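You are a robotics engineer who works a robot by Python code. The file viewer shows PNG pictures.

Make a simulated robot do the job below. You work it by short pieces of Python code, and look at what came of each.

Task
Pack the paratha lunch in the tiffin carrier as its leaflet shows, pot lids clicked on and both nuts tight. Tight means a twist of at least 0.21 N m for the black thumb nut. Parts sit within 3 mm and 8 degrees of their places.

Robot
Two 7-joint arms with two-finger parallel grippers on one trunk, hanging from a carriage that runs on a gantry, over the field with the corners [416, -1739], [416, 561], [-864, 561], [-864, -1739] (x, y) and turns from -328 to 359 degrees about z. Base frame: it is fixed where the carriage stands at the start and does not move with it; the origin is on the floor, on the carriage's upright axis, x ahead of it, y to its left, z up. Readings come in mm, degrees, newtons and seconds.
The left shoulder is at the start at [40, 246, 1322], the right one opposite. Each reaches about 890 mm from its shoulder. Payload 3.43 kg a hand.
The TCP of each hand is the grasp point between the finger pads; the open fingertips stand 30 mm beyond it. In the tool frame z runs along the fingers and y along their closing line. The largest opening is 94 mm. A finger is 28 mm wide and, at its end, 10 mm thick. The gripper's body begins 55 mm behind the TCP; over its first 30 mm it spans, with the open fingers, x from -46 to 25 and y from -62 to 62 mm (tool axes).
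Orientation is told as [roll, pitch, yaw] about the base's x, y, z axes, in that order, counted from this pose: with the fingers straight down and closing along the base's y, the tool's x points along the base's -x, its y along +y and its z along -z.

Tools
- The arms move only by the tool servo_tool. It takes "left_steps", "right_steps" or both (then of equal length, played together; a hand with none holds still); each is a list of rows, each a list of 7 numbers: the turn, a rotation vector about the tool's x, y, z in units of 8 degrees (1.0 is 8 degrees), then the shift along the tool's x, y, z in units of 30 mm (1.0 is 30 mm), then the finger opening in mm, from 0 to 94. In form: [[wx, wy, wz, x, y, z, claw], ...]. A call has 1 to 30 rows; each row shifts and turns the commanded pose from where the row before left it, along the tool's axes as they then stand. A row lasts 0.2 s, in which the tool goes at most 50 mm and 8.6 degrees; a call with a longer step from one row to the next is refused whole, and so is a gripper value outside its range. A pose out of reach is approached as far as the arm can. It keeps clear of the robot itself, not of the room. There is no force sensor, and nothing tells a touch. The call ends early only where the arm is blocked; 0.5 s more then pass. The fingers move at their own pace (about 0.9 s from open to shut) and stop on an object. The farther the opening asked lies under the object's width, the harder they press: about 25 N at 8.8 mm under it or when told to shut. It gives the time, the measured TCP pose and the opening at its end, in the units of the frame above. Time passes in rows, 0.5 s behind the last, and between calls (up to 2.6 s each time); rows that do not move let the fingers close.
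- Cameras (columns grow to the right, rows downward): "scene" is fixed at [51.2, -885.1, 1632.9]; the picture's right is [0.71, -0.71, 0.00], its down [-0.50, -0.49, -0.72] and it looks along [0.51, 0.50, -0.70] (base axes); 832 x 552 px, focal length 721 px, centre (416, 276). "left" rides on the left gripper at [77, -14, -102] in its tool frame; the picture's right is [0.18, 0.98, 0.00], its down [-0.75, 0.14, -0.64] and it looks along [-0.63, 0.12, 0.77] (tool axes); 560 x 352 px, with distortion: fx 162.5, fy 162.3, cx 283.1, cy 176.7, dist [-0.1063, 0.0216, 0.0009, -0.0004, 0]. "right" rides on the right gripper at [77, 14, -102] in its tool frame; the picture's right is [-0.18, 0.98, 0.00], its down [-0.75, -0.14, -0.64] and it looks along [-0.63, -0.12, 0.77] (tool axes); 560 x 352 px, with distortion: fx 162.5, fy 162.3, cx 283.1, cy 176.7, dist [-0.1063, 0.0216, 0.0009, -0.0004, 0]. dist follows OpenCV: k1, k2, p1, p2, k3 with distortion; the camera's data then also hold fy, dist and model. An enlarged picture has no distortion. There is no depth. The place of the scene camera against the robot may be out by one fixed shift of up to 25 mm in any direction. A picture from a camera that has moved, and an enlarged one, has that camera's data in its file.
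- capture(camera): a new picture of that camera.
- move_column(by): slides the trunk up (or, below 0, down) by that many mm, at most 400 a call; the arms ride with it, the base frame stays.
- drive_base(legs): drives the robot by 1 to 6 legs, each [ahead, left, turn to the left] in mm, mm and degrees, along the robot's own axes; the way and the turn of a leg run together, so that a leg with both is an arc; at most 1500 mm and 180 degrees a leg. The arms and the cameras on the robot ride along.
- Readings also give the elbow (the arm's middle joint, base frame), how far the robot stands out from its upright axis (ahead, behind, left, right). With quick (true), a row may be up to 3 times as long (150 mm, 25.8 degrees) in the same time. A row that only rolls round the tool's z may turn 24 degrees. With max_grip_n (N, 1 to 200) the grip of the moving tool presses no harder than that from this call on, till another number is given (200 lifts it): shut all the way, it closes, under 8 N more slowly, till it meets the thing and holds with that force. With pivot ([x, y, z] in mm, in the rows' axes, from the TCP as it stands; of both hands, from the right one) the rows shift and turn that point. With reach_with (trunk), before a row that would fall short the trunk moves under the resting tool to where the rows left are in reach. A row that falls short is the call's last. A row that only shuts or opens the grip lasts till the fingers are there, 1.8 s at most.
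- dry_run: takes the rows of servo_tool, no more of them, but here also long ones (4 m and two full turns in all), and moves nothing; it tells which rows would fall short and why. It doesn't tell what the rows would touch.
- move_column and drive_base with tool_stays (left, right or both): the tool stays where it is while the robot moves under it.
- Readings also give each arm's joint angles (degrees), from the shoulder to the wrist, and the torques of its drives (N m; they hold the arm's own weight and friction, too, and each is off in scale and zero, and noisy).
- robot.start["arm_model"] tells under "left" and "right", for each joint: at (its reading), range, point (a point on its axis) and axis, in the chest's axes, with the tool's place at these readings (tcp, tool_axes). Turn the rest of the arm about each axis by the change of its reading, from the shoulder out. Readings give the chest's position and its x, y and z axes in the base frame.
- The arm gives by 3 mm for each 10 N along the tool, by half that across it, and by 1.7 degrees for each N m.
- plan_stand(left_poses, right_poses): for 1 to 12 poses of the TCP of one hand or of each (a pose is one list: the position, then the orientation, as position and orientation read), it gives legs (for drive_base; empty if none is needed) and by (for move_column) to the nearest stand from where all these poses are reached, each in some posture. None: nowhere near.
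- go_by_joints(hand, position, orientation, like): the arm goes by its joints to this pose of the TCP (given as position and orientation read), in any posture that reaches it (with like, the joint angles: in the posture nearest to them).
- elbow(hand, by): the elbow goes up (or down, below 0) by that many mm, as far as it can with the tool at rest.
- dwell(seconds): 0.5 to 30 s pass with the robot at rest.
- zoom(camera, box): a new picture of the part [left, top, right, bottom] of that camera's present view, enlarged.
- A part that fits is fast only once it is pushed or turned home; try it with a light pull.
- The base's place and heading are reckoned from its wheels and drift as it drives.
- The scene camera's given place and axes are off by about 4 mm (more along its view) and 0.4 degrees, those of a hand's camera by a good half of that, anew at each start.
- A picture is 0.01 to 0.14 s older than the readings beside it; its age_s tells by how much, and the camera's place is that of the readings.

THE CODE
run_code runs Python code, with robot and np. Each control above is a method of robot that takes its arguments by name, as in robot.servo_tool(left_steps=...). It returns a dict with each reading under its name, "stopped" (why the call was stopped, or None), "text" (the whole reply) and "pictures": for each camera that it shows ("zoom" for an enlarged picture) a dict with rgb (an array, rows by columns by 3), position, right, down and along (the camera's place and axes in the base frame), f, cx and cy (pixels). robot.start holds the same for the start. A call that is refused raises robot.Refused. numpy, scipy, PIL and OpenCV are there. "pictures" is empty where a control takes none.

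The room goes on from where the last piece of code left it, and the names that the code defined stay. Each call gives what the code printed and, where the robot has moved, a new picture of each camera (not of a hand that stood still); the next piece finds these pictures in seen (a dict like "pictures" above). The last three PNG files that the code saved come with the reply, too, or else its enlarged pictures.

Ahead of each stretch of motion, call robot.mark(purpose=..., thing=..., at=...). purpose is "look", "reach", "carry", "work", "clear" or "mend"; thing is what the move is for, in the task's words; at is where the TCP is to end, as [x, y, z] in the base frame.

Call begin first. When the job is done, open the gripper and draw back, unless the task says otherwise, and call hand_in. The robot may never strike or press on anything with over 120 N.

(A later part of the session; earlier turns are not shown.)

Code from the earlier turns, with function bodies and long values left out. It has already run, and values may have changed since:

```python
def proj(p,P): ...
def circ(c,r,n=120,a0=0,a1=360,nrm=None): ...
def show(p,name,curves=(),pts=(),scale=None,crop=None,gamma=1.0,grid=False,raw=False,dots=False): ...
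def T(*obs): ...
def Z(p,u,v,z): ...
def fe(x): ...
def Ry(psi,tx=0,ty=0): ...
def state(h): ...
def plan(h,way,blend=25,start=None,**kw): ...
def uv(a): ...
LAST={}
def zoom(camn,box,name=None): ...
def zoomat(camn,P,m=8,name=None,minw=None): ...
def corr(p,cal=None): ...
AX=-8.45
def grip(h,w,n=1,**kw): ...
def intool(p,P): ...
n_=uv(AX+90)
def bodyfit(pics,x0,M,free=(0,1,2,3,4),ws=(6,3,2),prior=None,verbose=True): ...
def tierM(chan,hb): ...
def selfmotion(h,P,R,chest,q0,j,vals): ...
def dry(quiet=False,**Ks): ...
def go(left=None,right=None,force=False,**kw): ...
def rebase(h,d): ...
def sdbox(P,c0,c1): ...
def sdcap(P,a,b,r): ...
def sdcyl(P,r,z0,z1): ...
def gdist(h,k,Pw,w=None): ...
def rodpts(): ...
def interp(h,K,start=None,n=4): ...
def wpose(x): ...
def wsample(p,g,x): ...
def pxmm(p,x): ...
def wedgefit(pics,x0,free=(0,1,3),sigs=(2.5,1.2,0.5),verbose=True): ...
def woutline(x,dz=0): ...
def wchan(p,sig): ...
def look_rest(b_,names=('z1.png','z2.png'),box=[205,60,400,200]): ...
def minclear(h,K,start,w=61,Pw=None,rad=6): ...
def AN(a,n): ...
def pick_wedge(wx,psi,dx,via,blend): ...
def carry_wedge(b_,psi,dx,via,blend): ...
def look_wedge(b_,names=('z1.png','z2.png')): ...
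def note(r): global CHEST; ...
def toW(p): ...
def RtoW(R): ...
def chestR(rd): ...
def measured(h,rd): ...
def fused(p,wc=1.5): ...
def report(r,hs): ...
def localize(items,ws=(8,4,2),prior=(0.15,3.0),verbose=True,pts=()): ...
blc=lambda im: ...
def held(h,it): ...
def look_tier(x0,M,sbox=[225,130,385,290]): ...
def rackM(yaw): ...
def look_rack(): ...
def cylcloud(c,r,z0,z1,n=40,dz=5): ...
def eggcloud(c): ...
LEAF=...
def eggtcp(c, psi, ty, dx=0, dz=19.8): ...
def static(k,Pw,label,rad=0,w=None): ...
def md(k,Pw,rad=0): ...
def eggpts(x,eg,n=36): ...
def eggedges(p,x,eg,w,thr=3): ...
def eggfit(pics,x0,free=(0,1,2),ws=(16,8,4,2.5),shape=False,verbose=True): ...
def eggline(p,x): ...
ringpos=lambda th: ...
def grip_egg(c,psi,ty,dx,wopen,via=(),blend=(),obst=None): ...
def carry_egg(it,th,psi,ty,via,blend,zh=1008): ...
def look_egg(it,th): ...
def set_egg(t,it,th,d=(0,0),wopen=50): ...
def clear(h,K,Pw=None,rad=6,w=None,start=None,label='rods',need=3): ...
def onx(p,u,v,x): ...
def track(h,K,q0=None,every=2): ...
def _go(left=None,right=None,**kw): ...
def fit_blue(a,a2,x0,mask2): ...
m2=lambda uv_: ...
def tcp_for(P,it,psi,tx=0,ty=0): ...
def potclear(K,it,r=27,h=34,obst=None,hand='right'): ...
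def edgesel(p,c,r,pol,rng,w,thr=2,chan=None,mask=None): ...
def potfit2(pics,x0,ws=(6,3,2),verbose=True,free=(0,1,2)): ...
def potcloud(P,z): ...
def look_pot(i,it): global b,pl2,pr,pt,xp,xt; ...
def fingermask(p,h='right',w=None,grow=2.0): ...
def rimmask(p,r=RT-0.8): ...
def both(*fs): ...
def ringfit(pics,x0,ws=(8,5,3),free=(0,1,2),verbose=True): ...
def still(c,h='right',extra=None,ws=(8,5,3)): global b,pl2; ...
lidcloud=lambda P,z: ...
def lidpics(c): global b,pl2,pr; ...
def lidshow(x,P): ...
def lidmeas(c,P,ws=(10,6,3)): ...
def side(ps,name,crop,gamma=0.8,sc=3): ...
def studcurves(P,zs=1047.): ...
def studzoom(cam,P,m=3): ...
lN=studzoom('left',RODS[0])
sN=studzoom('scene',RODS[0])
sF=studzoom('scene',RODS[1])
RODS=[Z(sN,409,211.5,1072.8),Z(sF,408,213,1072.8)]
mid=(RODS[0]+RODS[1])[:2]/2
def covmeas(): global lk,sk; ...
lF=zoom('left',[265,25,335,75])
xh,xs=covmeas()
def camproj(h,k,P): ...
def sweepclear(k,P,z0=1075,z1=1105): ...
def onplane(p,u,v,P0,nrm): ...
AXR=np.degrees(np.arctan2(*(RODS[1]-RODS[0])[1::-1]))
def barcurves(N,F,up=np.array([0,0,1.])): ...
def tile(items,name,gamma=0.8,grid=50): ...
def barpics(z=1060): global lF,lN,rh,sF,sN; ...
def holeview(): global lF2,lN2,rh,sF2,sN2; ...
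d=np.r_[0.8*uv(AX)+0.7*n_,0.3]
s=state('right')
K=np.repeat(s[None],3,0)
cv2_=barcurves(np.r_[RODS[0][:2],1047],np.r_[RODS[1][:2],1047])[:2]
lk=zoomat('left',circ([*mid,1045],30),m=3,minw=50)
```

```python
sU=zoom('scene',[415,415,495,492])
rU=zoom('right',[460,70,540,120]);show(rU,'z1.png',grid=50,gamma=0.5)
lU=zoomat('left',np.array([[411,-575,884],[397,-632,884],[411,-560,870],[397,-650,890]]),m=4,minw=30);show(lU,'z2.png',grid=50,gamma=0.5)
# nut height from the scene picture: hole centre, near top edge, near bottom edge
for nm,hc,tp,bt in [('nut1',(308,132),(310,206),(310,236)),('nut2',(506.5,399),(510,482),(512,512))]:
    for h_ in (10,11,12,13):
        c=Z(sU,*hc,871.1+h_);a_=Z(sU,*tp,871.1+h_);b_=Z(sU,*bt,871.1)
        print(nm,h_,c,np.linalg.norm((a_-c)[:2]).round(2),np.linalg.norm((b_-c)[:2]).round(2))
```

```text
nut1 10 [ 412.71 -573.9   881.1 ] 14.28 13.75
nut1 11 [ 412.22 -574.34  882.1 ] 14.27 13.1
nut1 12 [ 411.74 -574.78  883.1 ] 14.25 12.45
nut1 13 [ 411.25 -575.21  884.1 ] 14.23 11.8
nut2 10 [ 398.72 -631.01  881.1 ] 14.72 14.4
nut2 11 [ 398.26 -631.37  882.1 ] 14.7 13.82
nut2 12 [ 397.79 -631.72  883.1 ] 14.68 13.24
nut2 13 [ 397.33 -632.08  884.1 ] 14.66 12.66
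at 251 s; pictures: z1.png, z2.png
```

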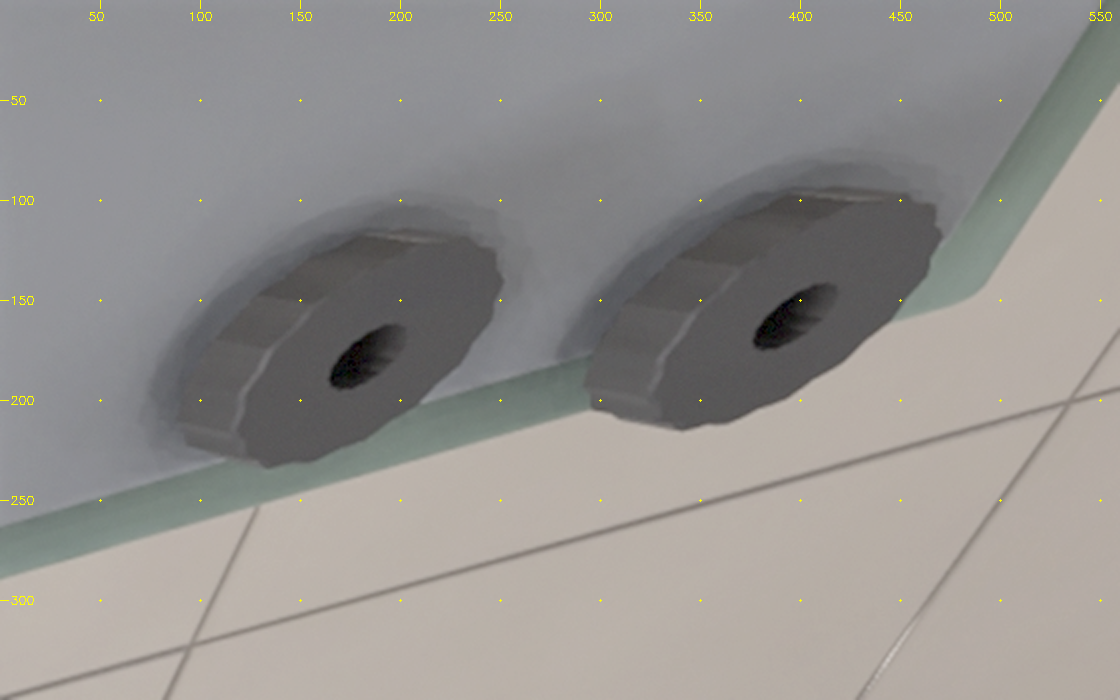

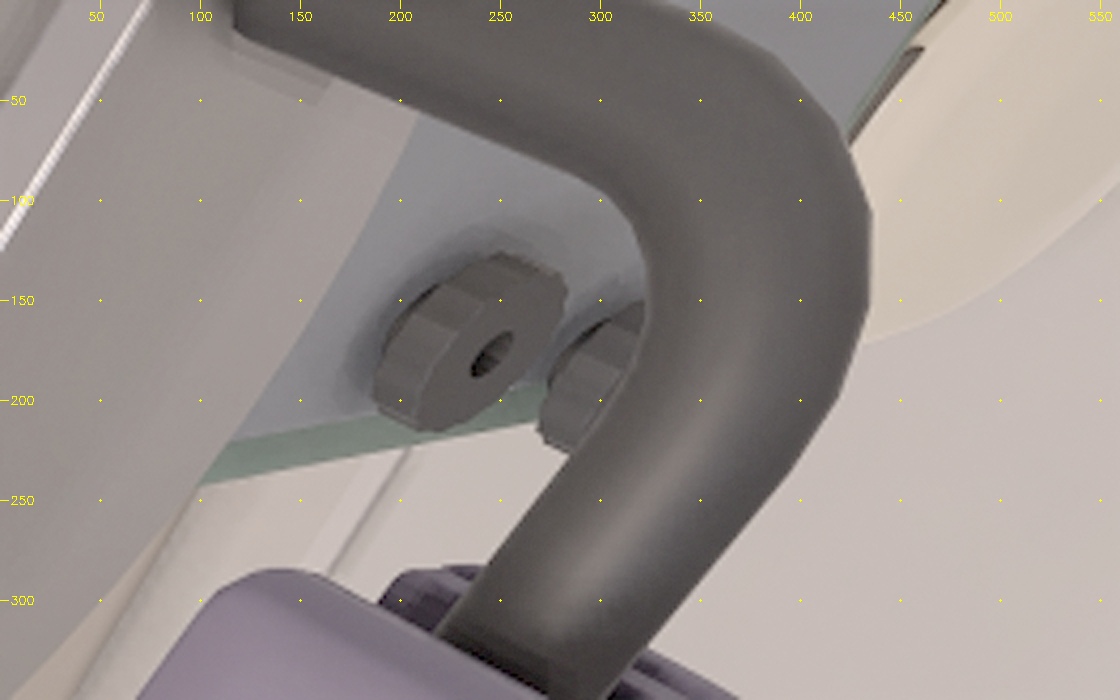

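```python
print(T((sU,308,132),(rU,184,178.5)),T((sU,308,132),(lU,246.5,177)),T((sU,506.5,399),(rU,397.5,158)))
U1=np.array([411.1,-575.3]);U2=np.array([397.2,-632.1])
def archcloud():
    e=uv(AXR);C=[]
    for sg in (1,-1):
        C+=[np.r_[mid+sg*42*e,z] for z in np.arange(1052,1078,2.)]
        C+=[np.r_[mid+sg*(27+15*np.cos(a))*e,1077+15*np.sin(a)] for a in np.linspace(0,np.pi/2,12)]
    C+=[np.r_[mid+d*e,1092] for d in np.arange(-27,28,2.)]
    return np.array(C)
ARCH=archcloud()
s=state('right');k2=s.copy();k2[6]=30;k2[2]+=2
K=plan('right',[(s[0],s[1],1148,s[3],30),(545,-400,1105,205,40),(U1[0]+14,U1[1]+16,985,236,44),(*U1,945,240,44),(*U1,906,240,44)],blend=[18,60,30,15],v=44,acc=10,v1=3,start=k2)
print(np.round(K).astype(int));clear('right',K,ARCH,5,label='arch',start=k2);clear('right',K,start=k2);track('right',K,every=2);print(dry(right=K))
```

```text
(array([ 411.07, -575.51,  884.68]), [0.1, 0.1]) (array([ 410.68, -575.45,  884.83]), [0.23, 0.23]) (array([ 397.12, -632.32,  884.67]), [0.06, 0.06])
[[ 523 -183 1119  172    0    0   30]
 [ 524 -185 1140  172    0    0   30]
 [ 526 -214 1142  176    0    0   31]
 [ 530 -252 1134  182    0    0   33]
 [ 534 -293 1126  189    0    0   35]
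 [ 538 -334 1118  195    0    0   37]
 [ 539 -374 1108  201    0    0   39]
 [ 530 -412 1092  208    0    0   40]
 [ 512 -444 1072  214    0    0   41]
 [ 490 -472 1050  219    0    0   42]
 [ 469 -501 1029  225    0    0   43]
 [ 447 -530 1007  230    0    0   43]
 [ 427 -557  984  236    0    0   44]
 [ 415 -571  955  239    0    0   44]
 [ 411 -575  930  240    0    0   44]
 [ 411 -575  913  240    0    0   44]
 [ 411 -575  906  240    0    0   44]]
clearance to arch [('tip', (9.4, 0)), ('finger', (15.4, 0)), ('slide', (68.3, 0))]
clearance to rods [('tip', (63.1, 0)), ('finger', (72.1, 0)), ('servo', (98.4, 0))]
[523, -183, 1119, 172] [93, 0, -117, 112, -63, -7, 27] 0 21
[526, -214, 1142, 176] [97, 5, -118, 118, -62, -6, 23] 0 22
[534, -293, 1126, 189] [94, 20, -120, 124, -64, -12, 1] 0 20
[539, -374, 1108, 201] [88, 37, -119, 126, -66, -18, -26] 0 18
[512, -444, 1072, 214] [76, 54, -113, 127, -66, -27, -55] 0 17
[469, -501, 1029, 225] [51, 68, -96, 125, -60, -35, -86] 0 19
[427, -557, 984, 236] [25, 76, -80, 120, -45, -36, -118] 0 24
[411, -575, 930, 240] [23, 73, -86, 111, -33, -34, -132] 0 33
[411, -575, 906, 240] [24, 70, -89, 107, -30, -33, -133] 0 37
[411, -575, 906, 240] [24, 70, -89, 107, -30, -33, -133] 0 37
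every row is in reach
True
at 251 s; pictures: scene
```

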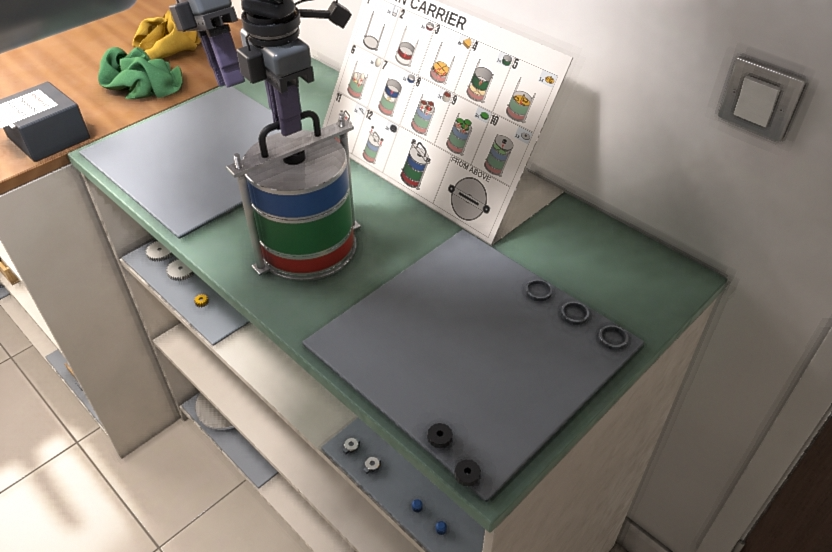

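```python
U1=np.array([411.0,-575.5]);U2=np.array([397.1,-632.3]);ZU=884.7
K=plan('right',[(s[0],s[1],1148,s[3],30),(545,-400,1105,205,40),(U1[0]+14,U1[1]+16,985,236,44),(*U1,945,240,44),(*U1,904,240,44)],blend=[18,60,30,15],v=44,acc=10,v1=3,start=k2)
robot.mark(purpose='clear',thing='handle bar',at=[float(s[0]),float(s[1]),1148.])
r=go(right=k2[None])
if LAST['right_width']<24: r=grip('right',30)
robot.mark(purpose='reach',thing='black thumb nut',at=[float(U1[0]),float(U1[1]),902.])
r=go(right=K)
ru=zoom('right',[255,125,315,175]);show(ru,'z1.png',[circ([*U1,ZU],4.2),circ([*U1,ZU],14.6)],dots=True,grid=50,gamma=0.5)
su=zoomat('scene',circ([*U1,882],34),m=2,minw=60);show(su,'z2.png',[circ([*U1,ZU],4.2),circ([*U1,ZU],14.6)],dots=True,grid=50,gamma=0.6)
barpics();tile([(sN,cv2_),(sF,cv2_),(lN,cv2_),(lF,cv2_)],'z3.png')
```

```text
right cmd [ 523.31 -183.16 1107.24  171.65    0.      0.     30.  ] | read-cmd [0.19 0.56 0.66] [-0.03 -0.2  -0.08] w 30.0 
    fk-cmd [-0.13  0.53  1.4 ] q [87.1, 1.8, -114.2, 109.6, -67.9, -10.8, 24.4] tq [15.98, -0.09, 6.9, 0.55, -0.15, 0.04, -0.01] chest [220.9, -203.4, 1516.7]
right cmd [ 411.  -575.5  904.   240.     0.     0.    44. ] | read-cmd [0.6  1.66 0.4 ] [-0.09  0.05 -0.13] w 43.9 
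    fk-cmd [0.93 0.48 0.04] q [50.8, 66.9, -122.2, 107.1, -23.6, -30.2, -124.8] tq [6.63, 8.51, 1.83, 3.39, 0.04, -0.04, 0.05] chest [219.7, -203.9, 1514.5]
at 256 s; pictures: scene, right, z1.png, z2.png, z3.png
```

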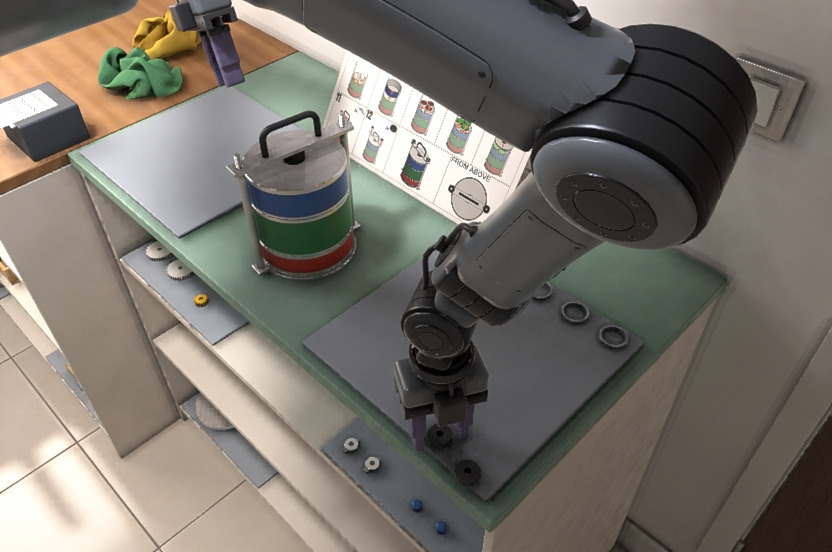

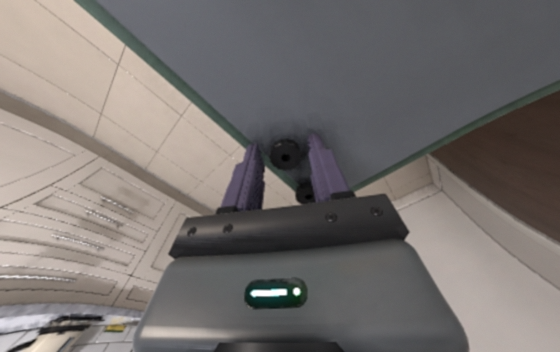

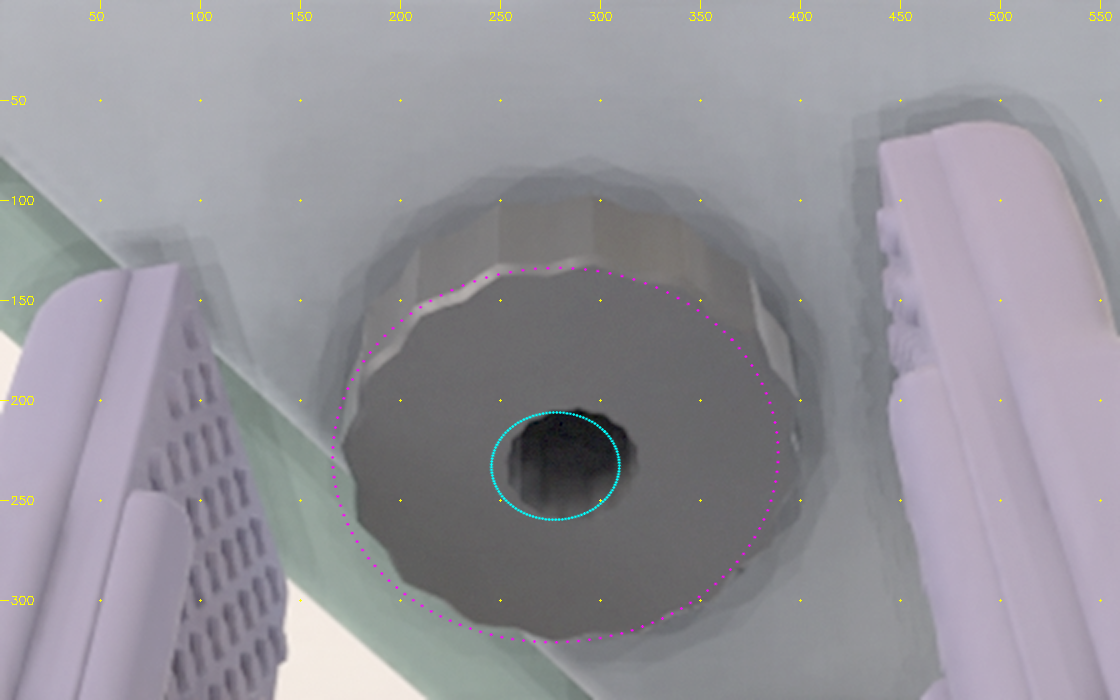

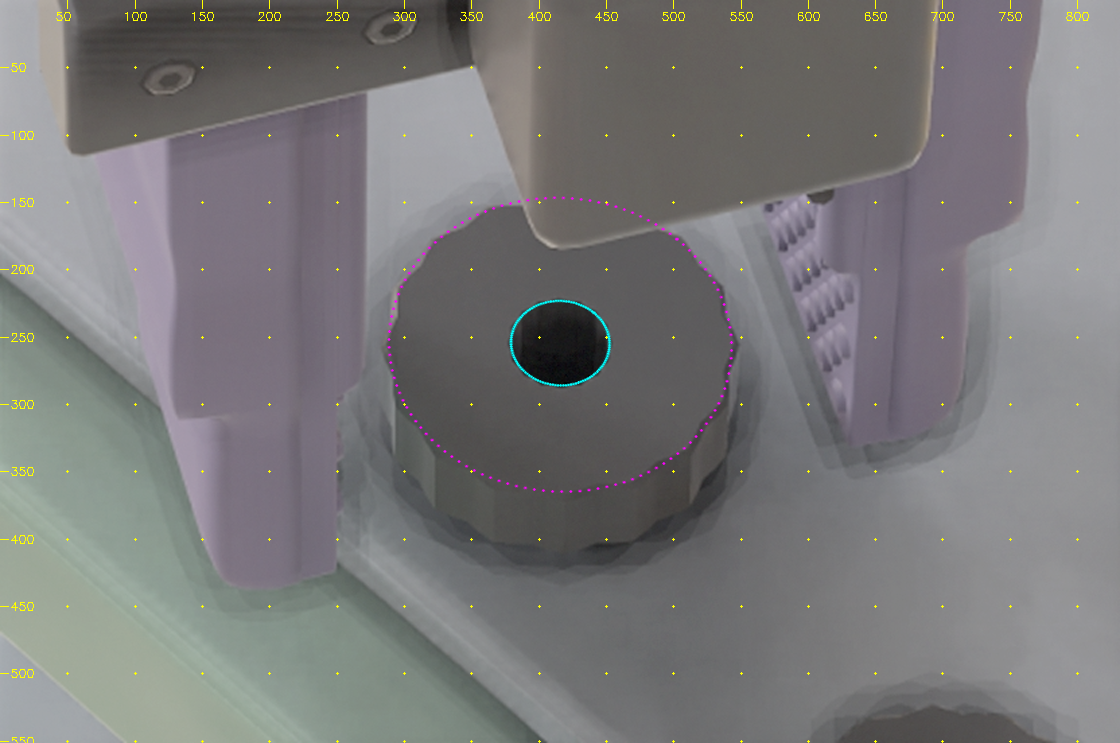

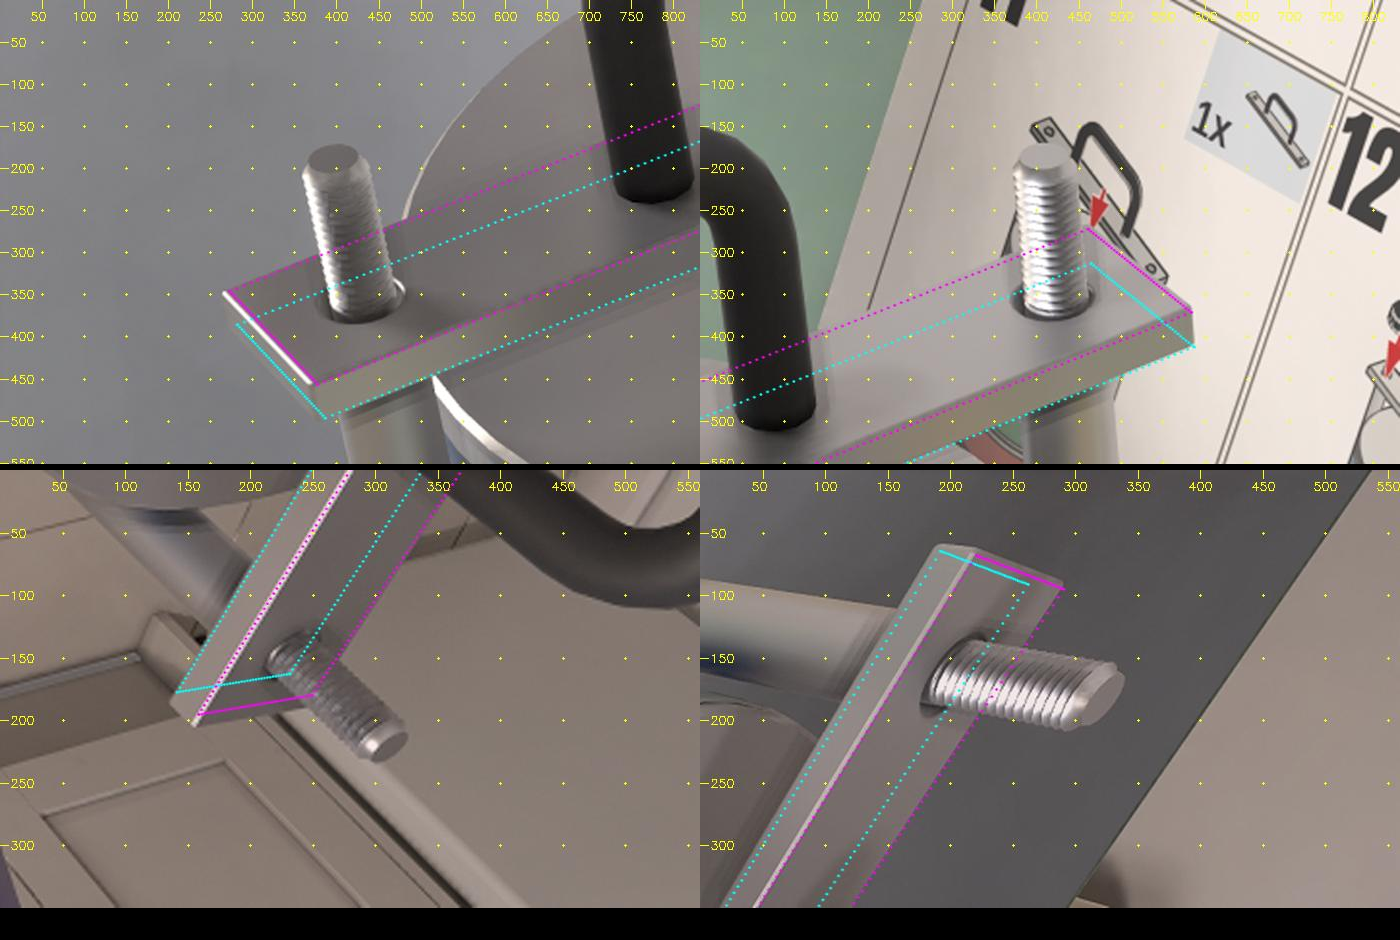

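```python
def nutfit(p,x0,free=(0,1),ws=(8,4,2),verbose=True):
    # hole in the top face: dark inside
    M=[dict(z=0,r=4.2,side='all',pol=1,thr=0.4,sig=1.2,chan=lambda im:40*np.log(im.mean(2)+3))]
    return bodyfit([p],np.r_[x0[:3],0,0],M,free=free,ws=ws,verbose=verbose)
xu=nutfit(ru,Z(ru,286,231.5,ZU));it_=intool(ru,xu[:3]);print(it_)
s=state('right');k1=s.copy();k1[:3]+=Ry(240)@np.array([it_[0],it_[1]-0.35,0]);k1[2]-=2.6;k1[6]=38
r=go(right=k1[None])
ru=zoom('right',[255,125,315,175]);xu=nutfit(ru,xu,ws=(12,8,4,2));it_=intool(ru,xu[:3]);print(it_)
assert abs(it_[0])<1.0 and abs(it_[1]-0.35)<1.5
r=grip('right',0,max_grip_n=200)
ru=zoom('right',[255,125,315,175]);xu=nutfit(ru,xu,ws=(12,8,4,2));itu=intool(ru,xu[:3]);print(itu)
show(ru,'z1.png',[circ(xu[:3],4.2),circ(xu[:3],14.6)],dots=True,grid=50,gamma=0.5)
su=zoomat('scene',circ([*U1,882],34),m=2,minw=60);xs=nutfit(su,np.r_[U1,ZU]);show(su,'z2.png',[circ(xs[:3],4.2),circ(xs[:3],14.6)],dots=True,grid=50,gamma=0.6)
```

```text
[ 411.91 -576.11  884.7     0.      0.  ] [(110, 0.41)]
[-0.87  0.75 19.24]
right cmd [ 410.91 -576.45  901.4   240.      0.      0.     38.  ] | read-cmd [-0.51  1.71  0.4 ] [-0.09  0.05 -0.13] w 38.4 
    fk-cmd [-0.46 -0.09  0.86] q [50.5, 66.9, -122.3, 106.8, -23.1, -30.1, -125.0] tq [7.03, 8.28, 2.05, 3.51, -0.14, 0.01, -0.04] chest [219.7, -203.9, 1514.5]
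[ 412.41 -575.47  884.7     0.      0.  ] [(116, 0.37)]
[ 1.27  1.2  16.94]
Traceback (most recent call last):
  File "code173", line 10, in <module>
    assert abs(it_[0])<1.0 and abs(it_[1]-0.35)<1.5
           ^^^^^^^^^^^^^^^^^^^^^^^^^^^^^^^^^^^^^^^^
AssertionError
at 257 s; pictures: scene, right, 868_zoom.png
```

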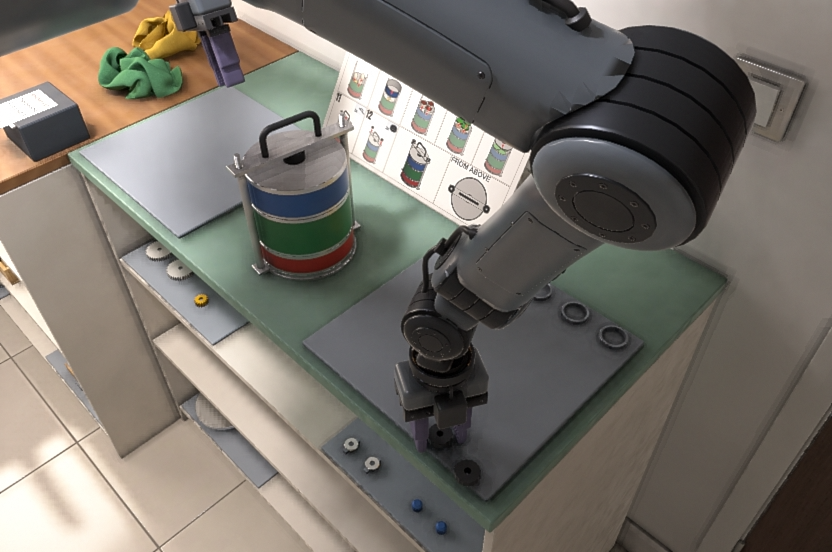

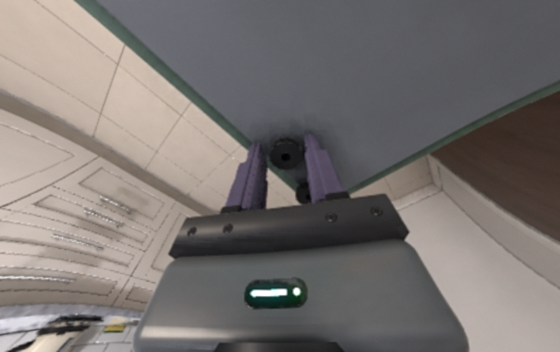

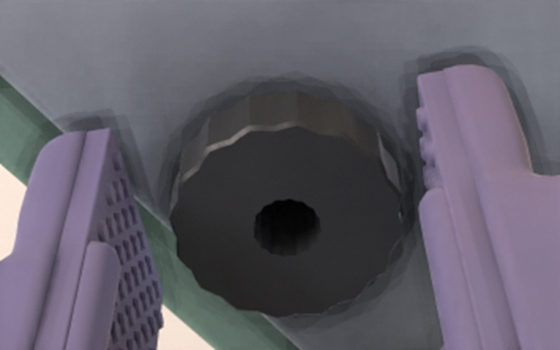

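```python
s=state('right');k1=s.copy();k1[:3]+=Ry(240)@np.array([0.7,0.6,0]);k1[6]=0
r=go(right=k1[None],max_grip_n=200)
if LAST['right_width']>31: r=grip('right',0)
ru=zoom('right',[255,125,315,175]);xu=nutfit(ru,xu,ws=(12,8,4,2));itu=intool(ru,xu[:3]);print(itu)
show(ru,'z1.png',[circ(xu[:3],4.2),circ(xu[:3],15)],dots=True,grid=50,gamma=0.5)
su=zoomat('scene',circ([*U1,882],34),m=2,minw=60);xs=nutfit(su,np.r_[U1,ZU]);show(su,'z2.png',[circ(xs[:3],4.2),circ(xs[:3],15)],dots=True,grid=50,gamma=0.6)
```

```text
right cmd [ 411.78 -576.14  901.4   240.      0.      0.      0.  ] | read-cmd [ 0.12 -0.5   0.  ] [-0.09  0.05 -0.13] w 28.9 
    fk-cmd [ 0.13 -0.41 -0.04] q [50.5, 66.7, -122.2, 106.5, -23.2, -29.9, -124.9] tq [6.63, 7.97, 2.19, 3.29, 0.0, 0.06, 0.05] chest [219.7, -203.9, 1514.5]
[ 412.51 -576.27  884.7     0.      0.  ] [(113, 0.44)]
[ 0.36  0.44 16.44]
[ 411.65 -575.54  884.7     0.      0.  ] [(118, 0.87)]
at 258 s; pictures: scene, right, z1.png, z2.png
```

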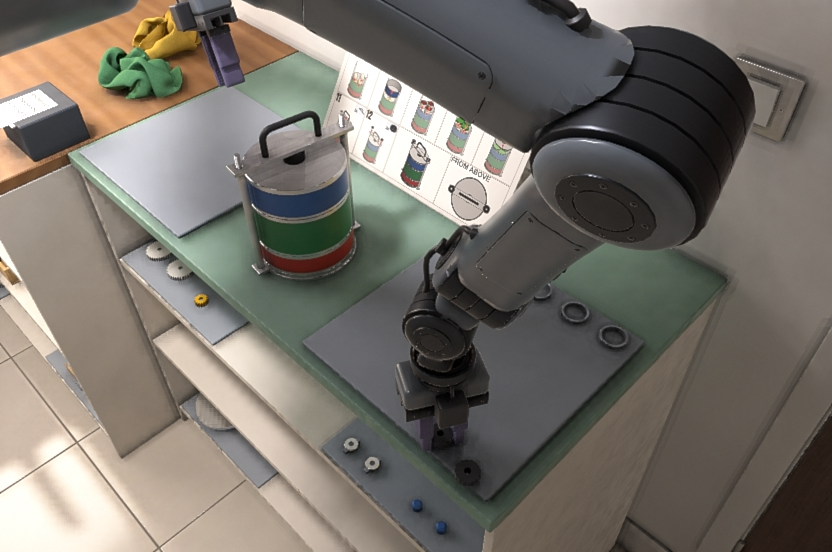

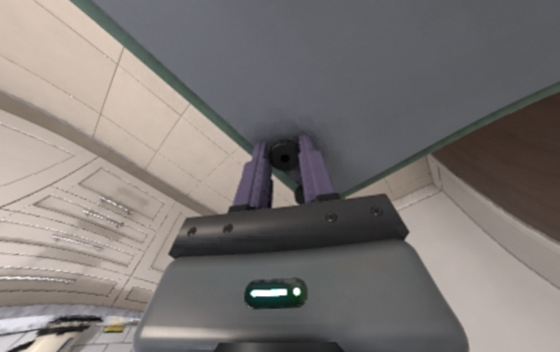

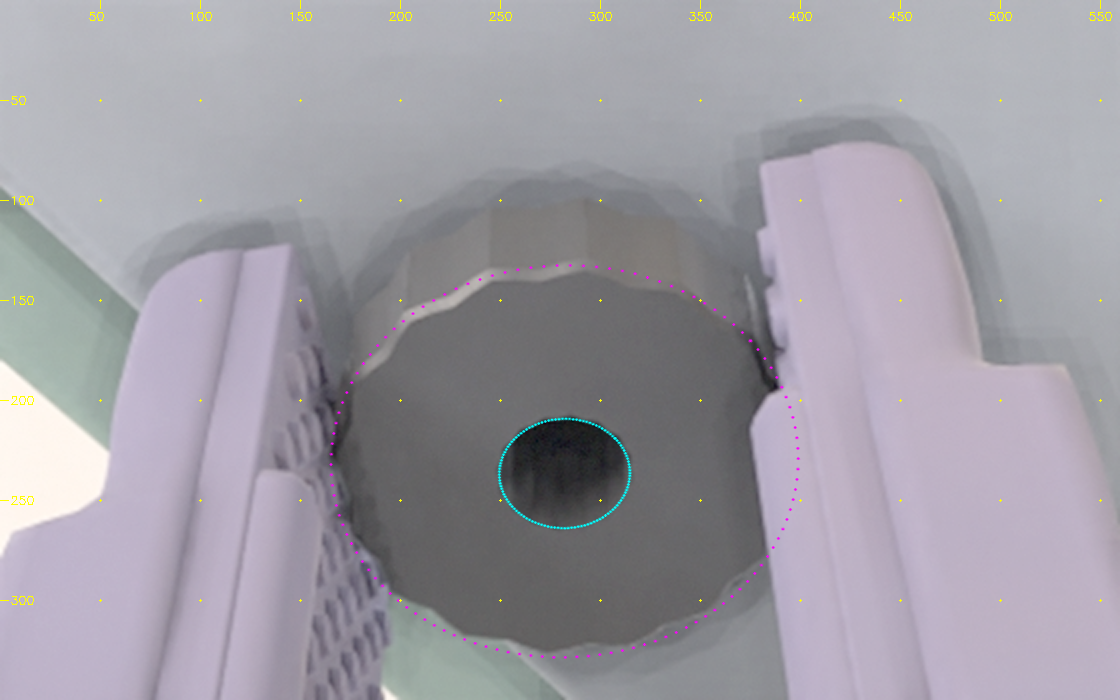

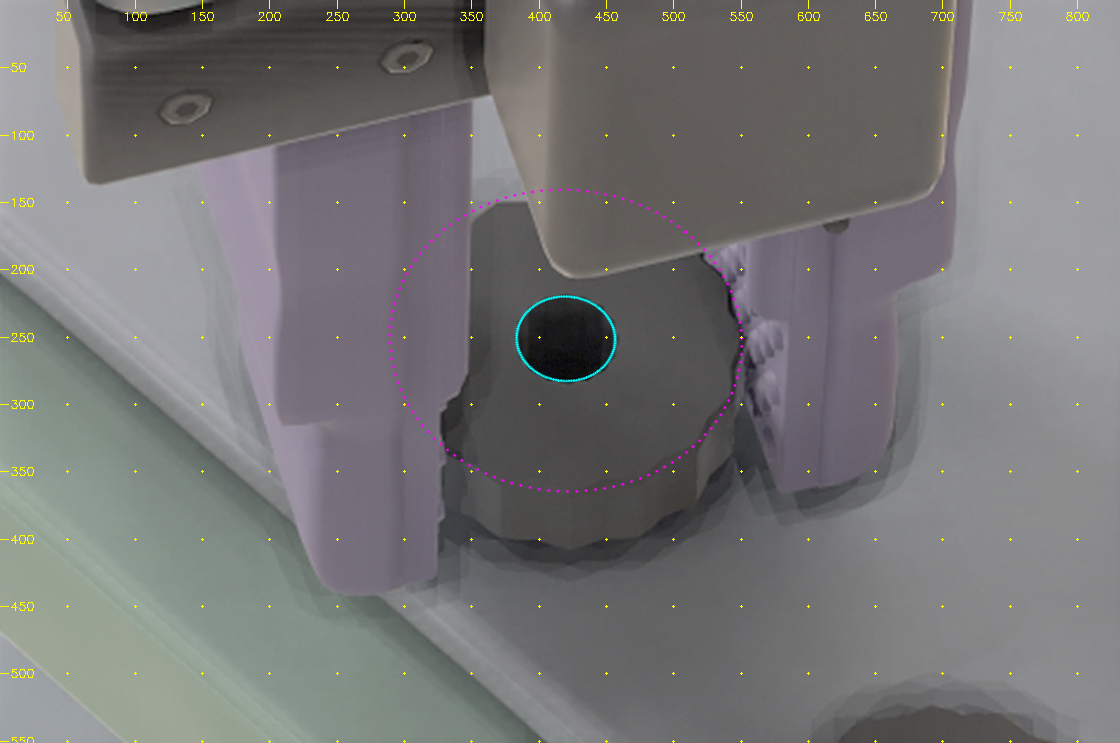

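```python
HU=13.6;psi=246
t=tcp_for([*RODS[1][:2],1072.8+4+HU],itu,psi);print(t)
s=state('right')
K=plan('right',[(s[0]+4,s[1]+4,960,240,0),(570,-400,1095,psi,0),(*(t[:2]-45*n_),1126,psi,0),(t[0],t[1],1125,psi,0),(*t,psi,0)],blend=[35,60,25,12],v=44,acc=10,v0=7,v1=3)
clear('right',K,ARCH,5,w=29,label='arch');clear('right',K,LEAF,0,w=29,label='leaflet',need=20);track('right',K,every=3)
robot.mark(purpose='carry',thing='black thumb nut',at=[float(t[0]),float(t[1]),1100.])
r=go(right=K)
def nutcurves(c): return [circ(c,4.2,40),circ(c,14.8,80),circ(c-[0,0,9],14.8,80)]
def nutpics(i,z):
    global ru,su,lu
    P=RODS[i];ru=zoom('right',[255,115,315,175])
    bz=lambda cam:zoomat(cam,np.vstack([circ([*P[:2],z+4],18),circ([*P[:2],min(z-26,1062)],14)]),m=1,minw=(40 if cam=='left' else 50))
    su=bz('scene');lu=bz('left')
def nutshow(i,c,gamma=0.6):
    cv=nutcurves(c)+[circ(RODS[i],3.1,30),circ([*RODS[i][:2],1052],5.1,30)]
    show(ru,'z1.png',cv,dots=True,grid=50,gamma=gamma);show(su,'z2.png',cv,dots=True,grid=50,gamma=gamma);show(lu,'z3.png',cv,dots=True,grid=50,gamma=gamma)
nutpics(1,1090);pos,R=corr(ru)['tool'];c=pos+R@itu;print(c-RODS[1]);nutshow(1,c)
```

```text
[ 604.58 -196.14 1106.84]
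clearance to arch [('tip', (7.8, 15)), ('finger', (14.8, 15)), ('body', (66.9, 15))]
clearance to leaflet [('tip', (189.4, 15)), ('finger', (198.4, 15)), ('body', (209.4, 15))]
[413, -575, 913, 240] [26, 71, -90, 108, -31, -33, -132] 0 36
[445, -539, 986, 241] [31, 73, -82, 120, -50, -36, -119] 0 24
[520, -456, 1051, 244] [70, 56, -109, 123, -65, -28, -91] 0 19
[578, -354, 1104, 246] [89, 33, -118, 118, -65, -14, -74] 0 19
[599, -234, 1125, 246] [94, 11, -118, 107, -63, -4, -62] 0 21
[605, -196, 1107, 246] [91, 5, -117, 99, -63, -3, -63] 0 21
[605, -196, 1107, 246] [91, 5, -117, 99, -63, -3, -63] 0 21
right cmd [ 604.58 -196.14 1106.84  246.      0.      0.      0.  ] | read-cmd [-0.29  1.7   1.26] [-0.03 -0.31 -0.13] w 28.9 
    fk-cmd [-0.5  -0.06 -0.37] q [86.2, 6.0, -112.1, 97.7, -68.2, -6.8, -65.0] tq [16.79, 0.48, 7.01, 0.69, -0.02, -0.06, 0.01] chest [220.3, -204.3, 1517.3]
[-0.03  0.58 18.  ]
at 261 s; pictures: scene, right, z1.png, z2.png, z3.png
```

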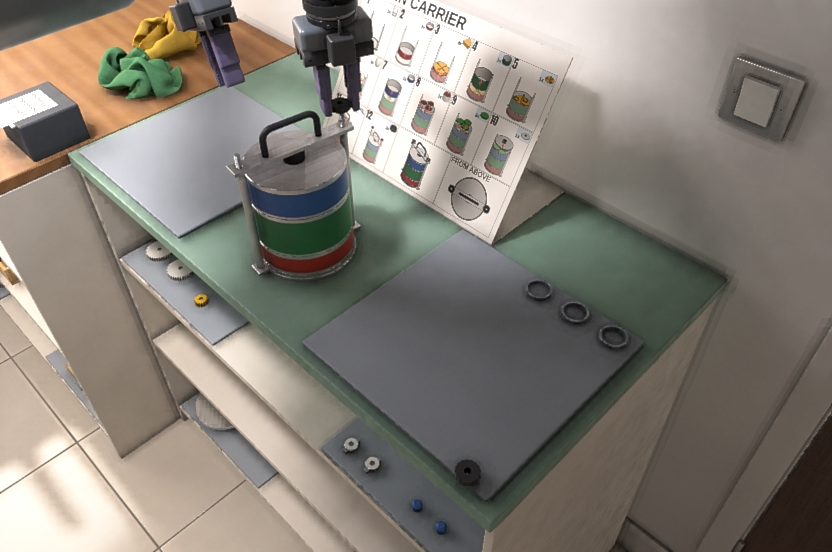

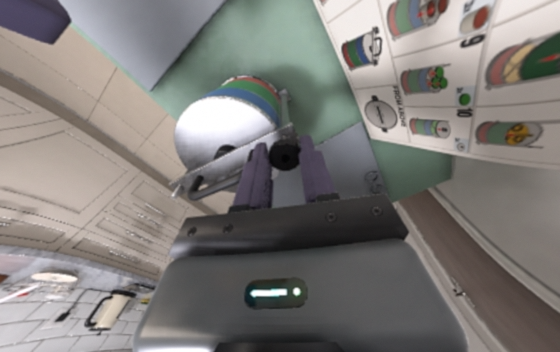

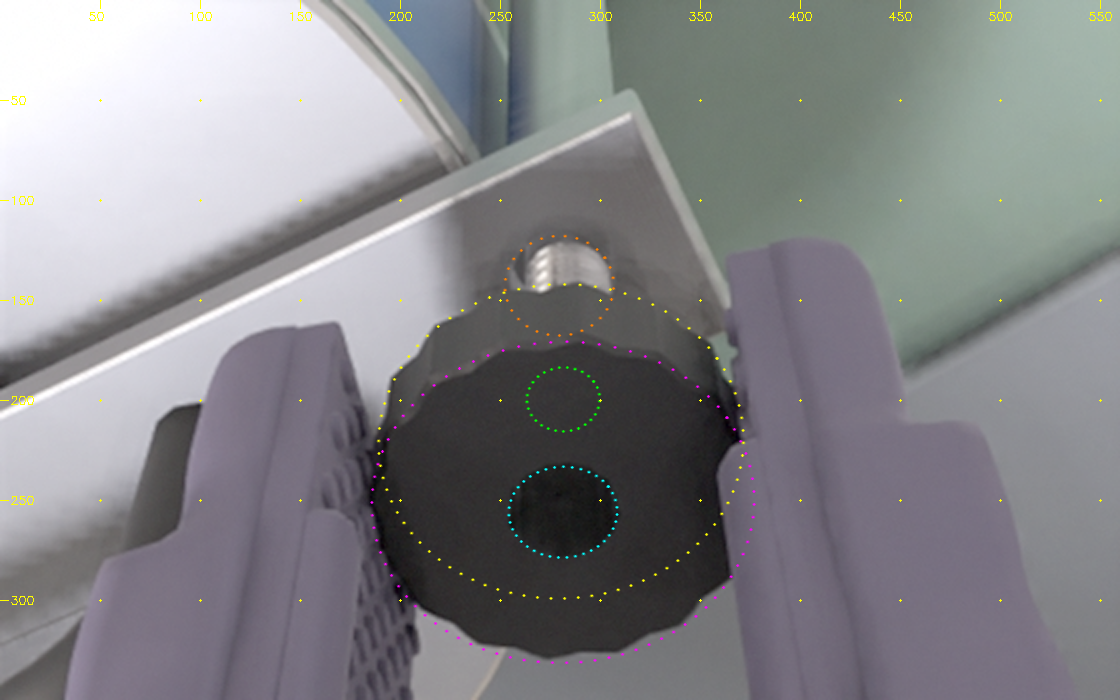

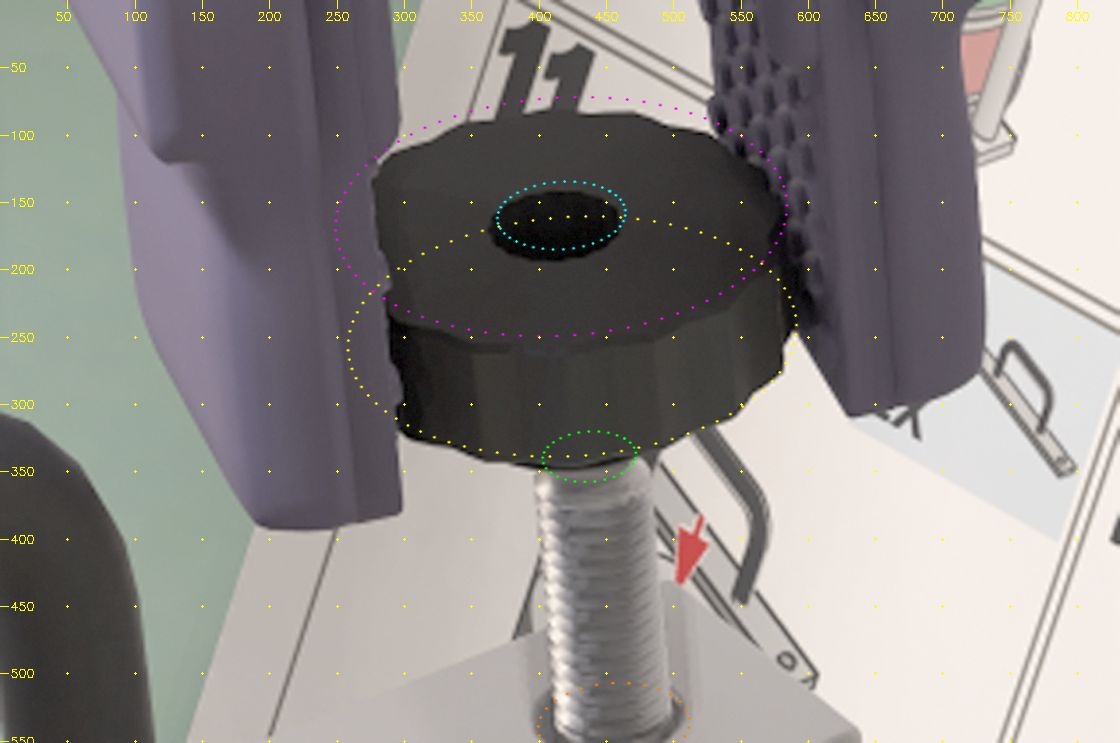

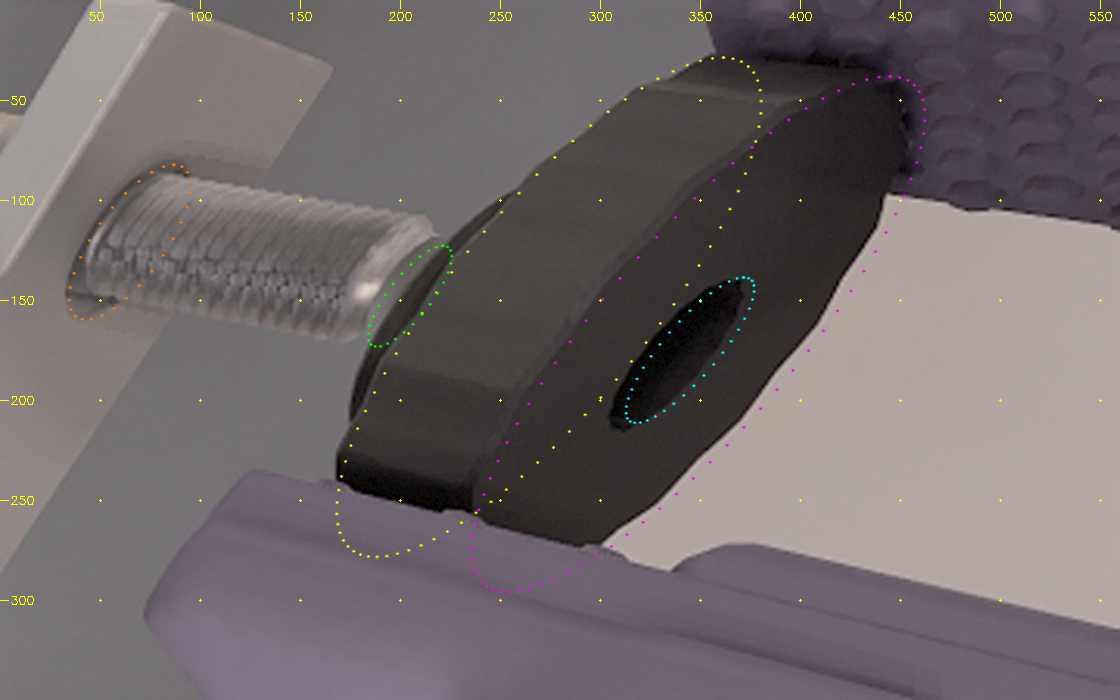

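```python
for d in [(0,0),(3,7),(5,5.5)]:
    a_=T((su,413.5,168),(lu,338+d[0],177.5+d[1]));print(d,a_[0]-RODS[1],a_[1])
for z_ in (1089,1090,1091): print(z_,Z(su,413.5,168,z_)-RODS[1])
hb=Z(ru,280.5,145.5,1052.);print('right cam: bar hole/stud foot',hb[:2]-RODS[1][:2],' nut - stud',c[:2]-hb[:2])
```

```text
(0, 0) [-0.46  0.47 17.43] [0.08, 0.08]
(3, 7) [-1.13 -0.29 17.99] [0.01, 0.01]
(5, 5.5) [-1.02 -0.29 18.02] [0.11, 0.11]
1089 [ 0.71  2.06 16.2 ]
1090 [-0.33  0.75 17.2 ]
1091 [-1.36 -0.57 18.2 ]
right cam: bar hole/stud foot [-0.11 -0.6 ]  nut - stud [0.08 1.18]
at 261 s; pictures: none, as the robot has not moved
```

```python
s=state('right');K=np.repeat(s[None],2,0);K[:,:3]+=[[0.8,-0.1,-2],[0.9,-0.1,-3.6]]
r=go(right=K)
def dark(im): return 40*np.log(im.mean(2)+3)
def leftoffset(i):
    """pixel shift of the left picture against the model, from the bar's corner edges near stud i"""
    pass
nutpics(1,1088);pos,R=corr(ru)['tool'];c=pos+R@itu;print(c-RODS[1])
xs=nutfit(su,c+[-0.8,-0.5,0],ws=(14,8,4));xl=nutfit(lu,c+[0,0,-0.6],ws=(12,8,4))
us=proj(corr(su),xs[:3])[0];ul=proj(corr(lu),xl[:3])[0];print(us,ul,T((su,*us),(lu,*ul))[0]-RODS[1])
nutshow(1,T((su,*us),(lu,*ul))[0])
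```

```text
right cmd [ 605.48 -196.24 1103.24  246.      0.      0.      0.  ] | read-cmd [-0.39  0.8   0.76] [-0.03 -0.31 -0.13] w 28.9 
    fk-cmd [-0.71 -0.22 -0.27] q [85.9, 5.9, -112.4, 97.3, -67.9, -7.1, -65.2] tq [17.21, -0.79, 7.34, -0.08, -0.02, -0.05, 0.03] chest [220.3, -204.3, 1517.3]
[ 0.72  0.16 14.34]
[ 603.95 -196.26 1087.14    0.      0.  ] [(120, 0.72)]
[ 604.52 -195.81 1086.54    0.      0.  ] [(120, 0.62)]
[416.44 187.34] [318.69 179.33] [-0.61  0.41 13.82]
at 262 s; pictures: scene, right, z1.png, z2.png, z3.png
```

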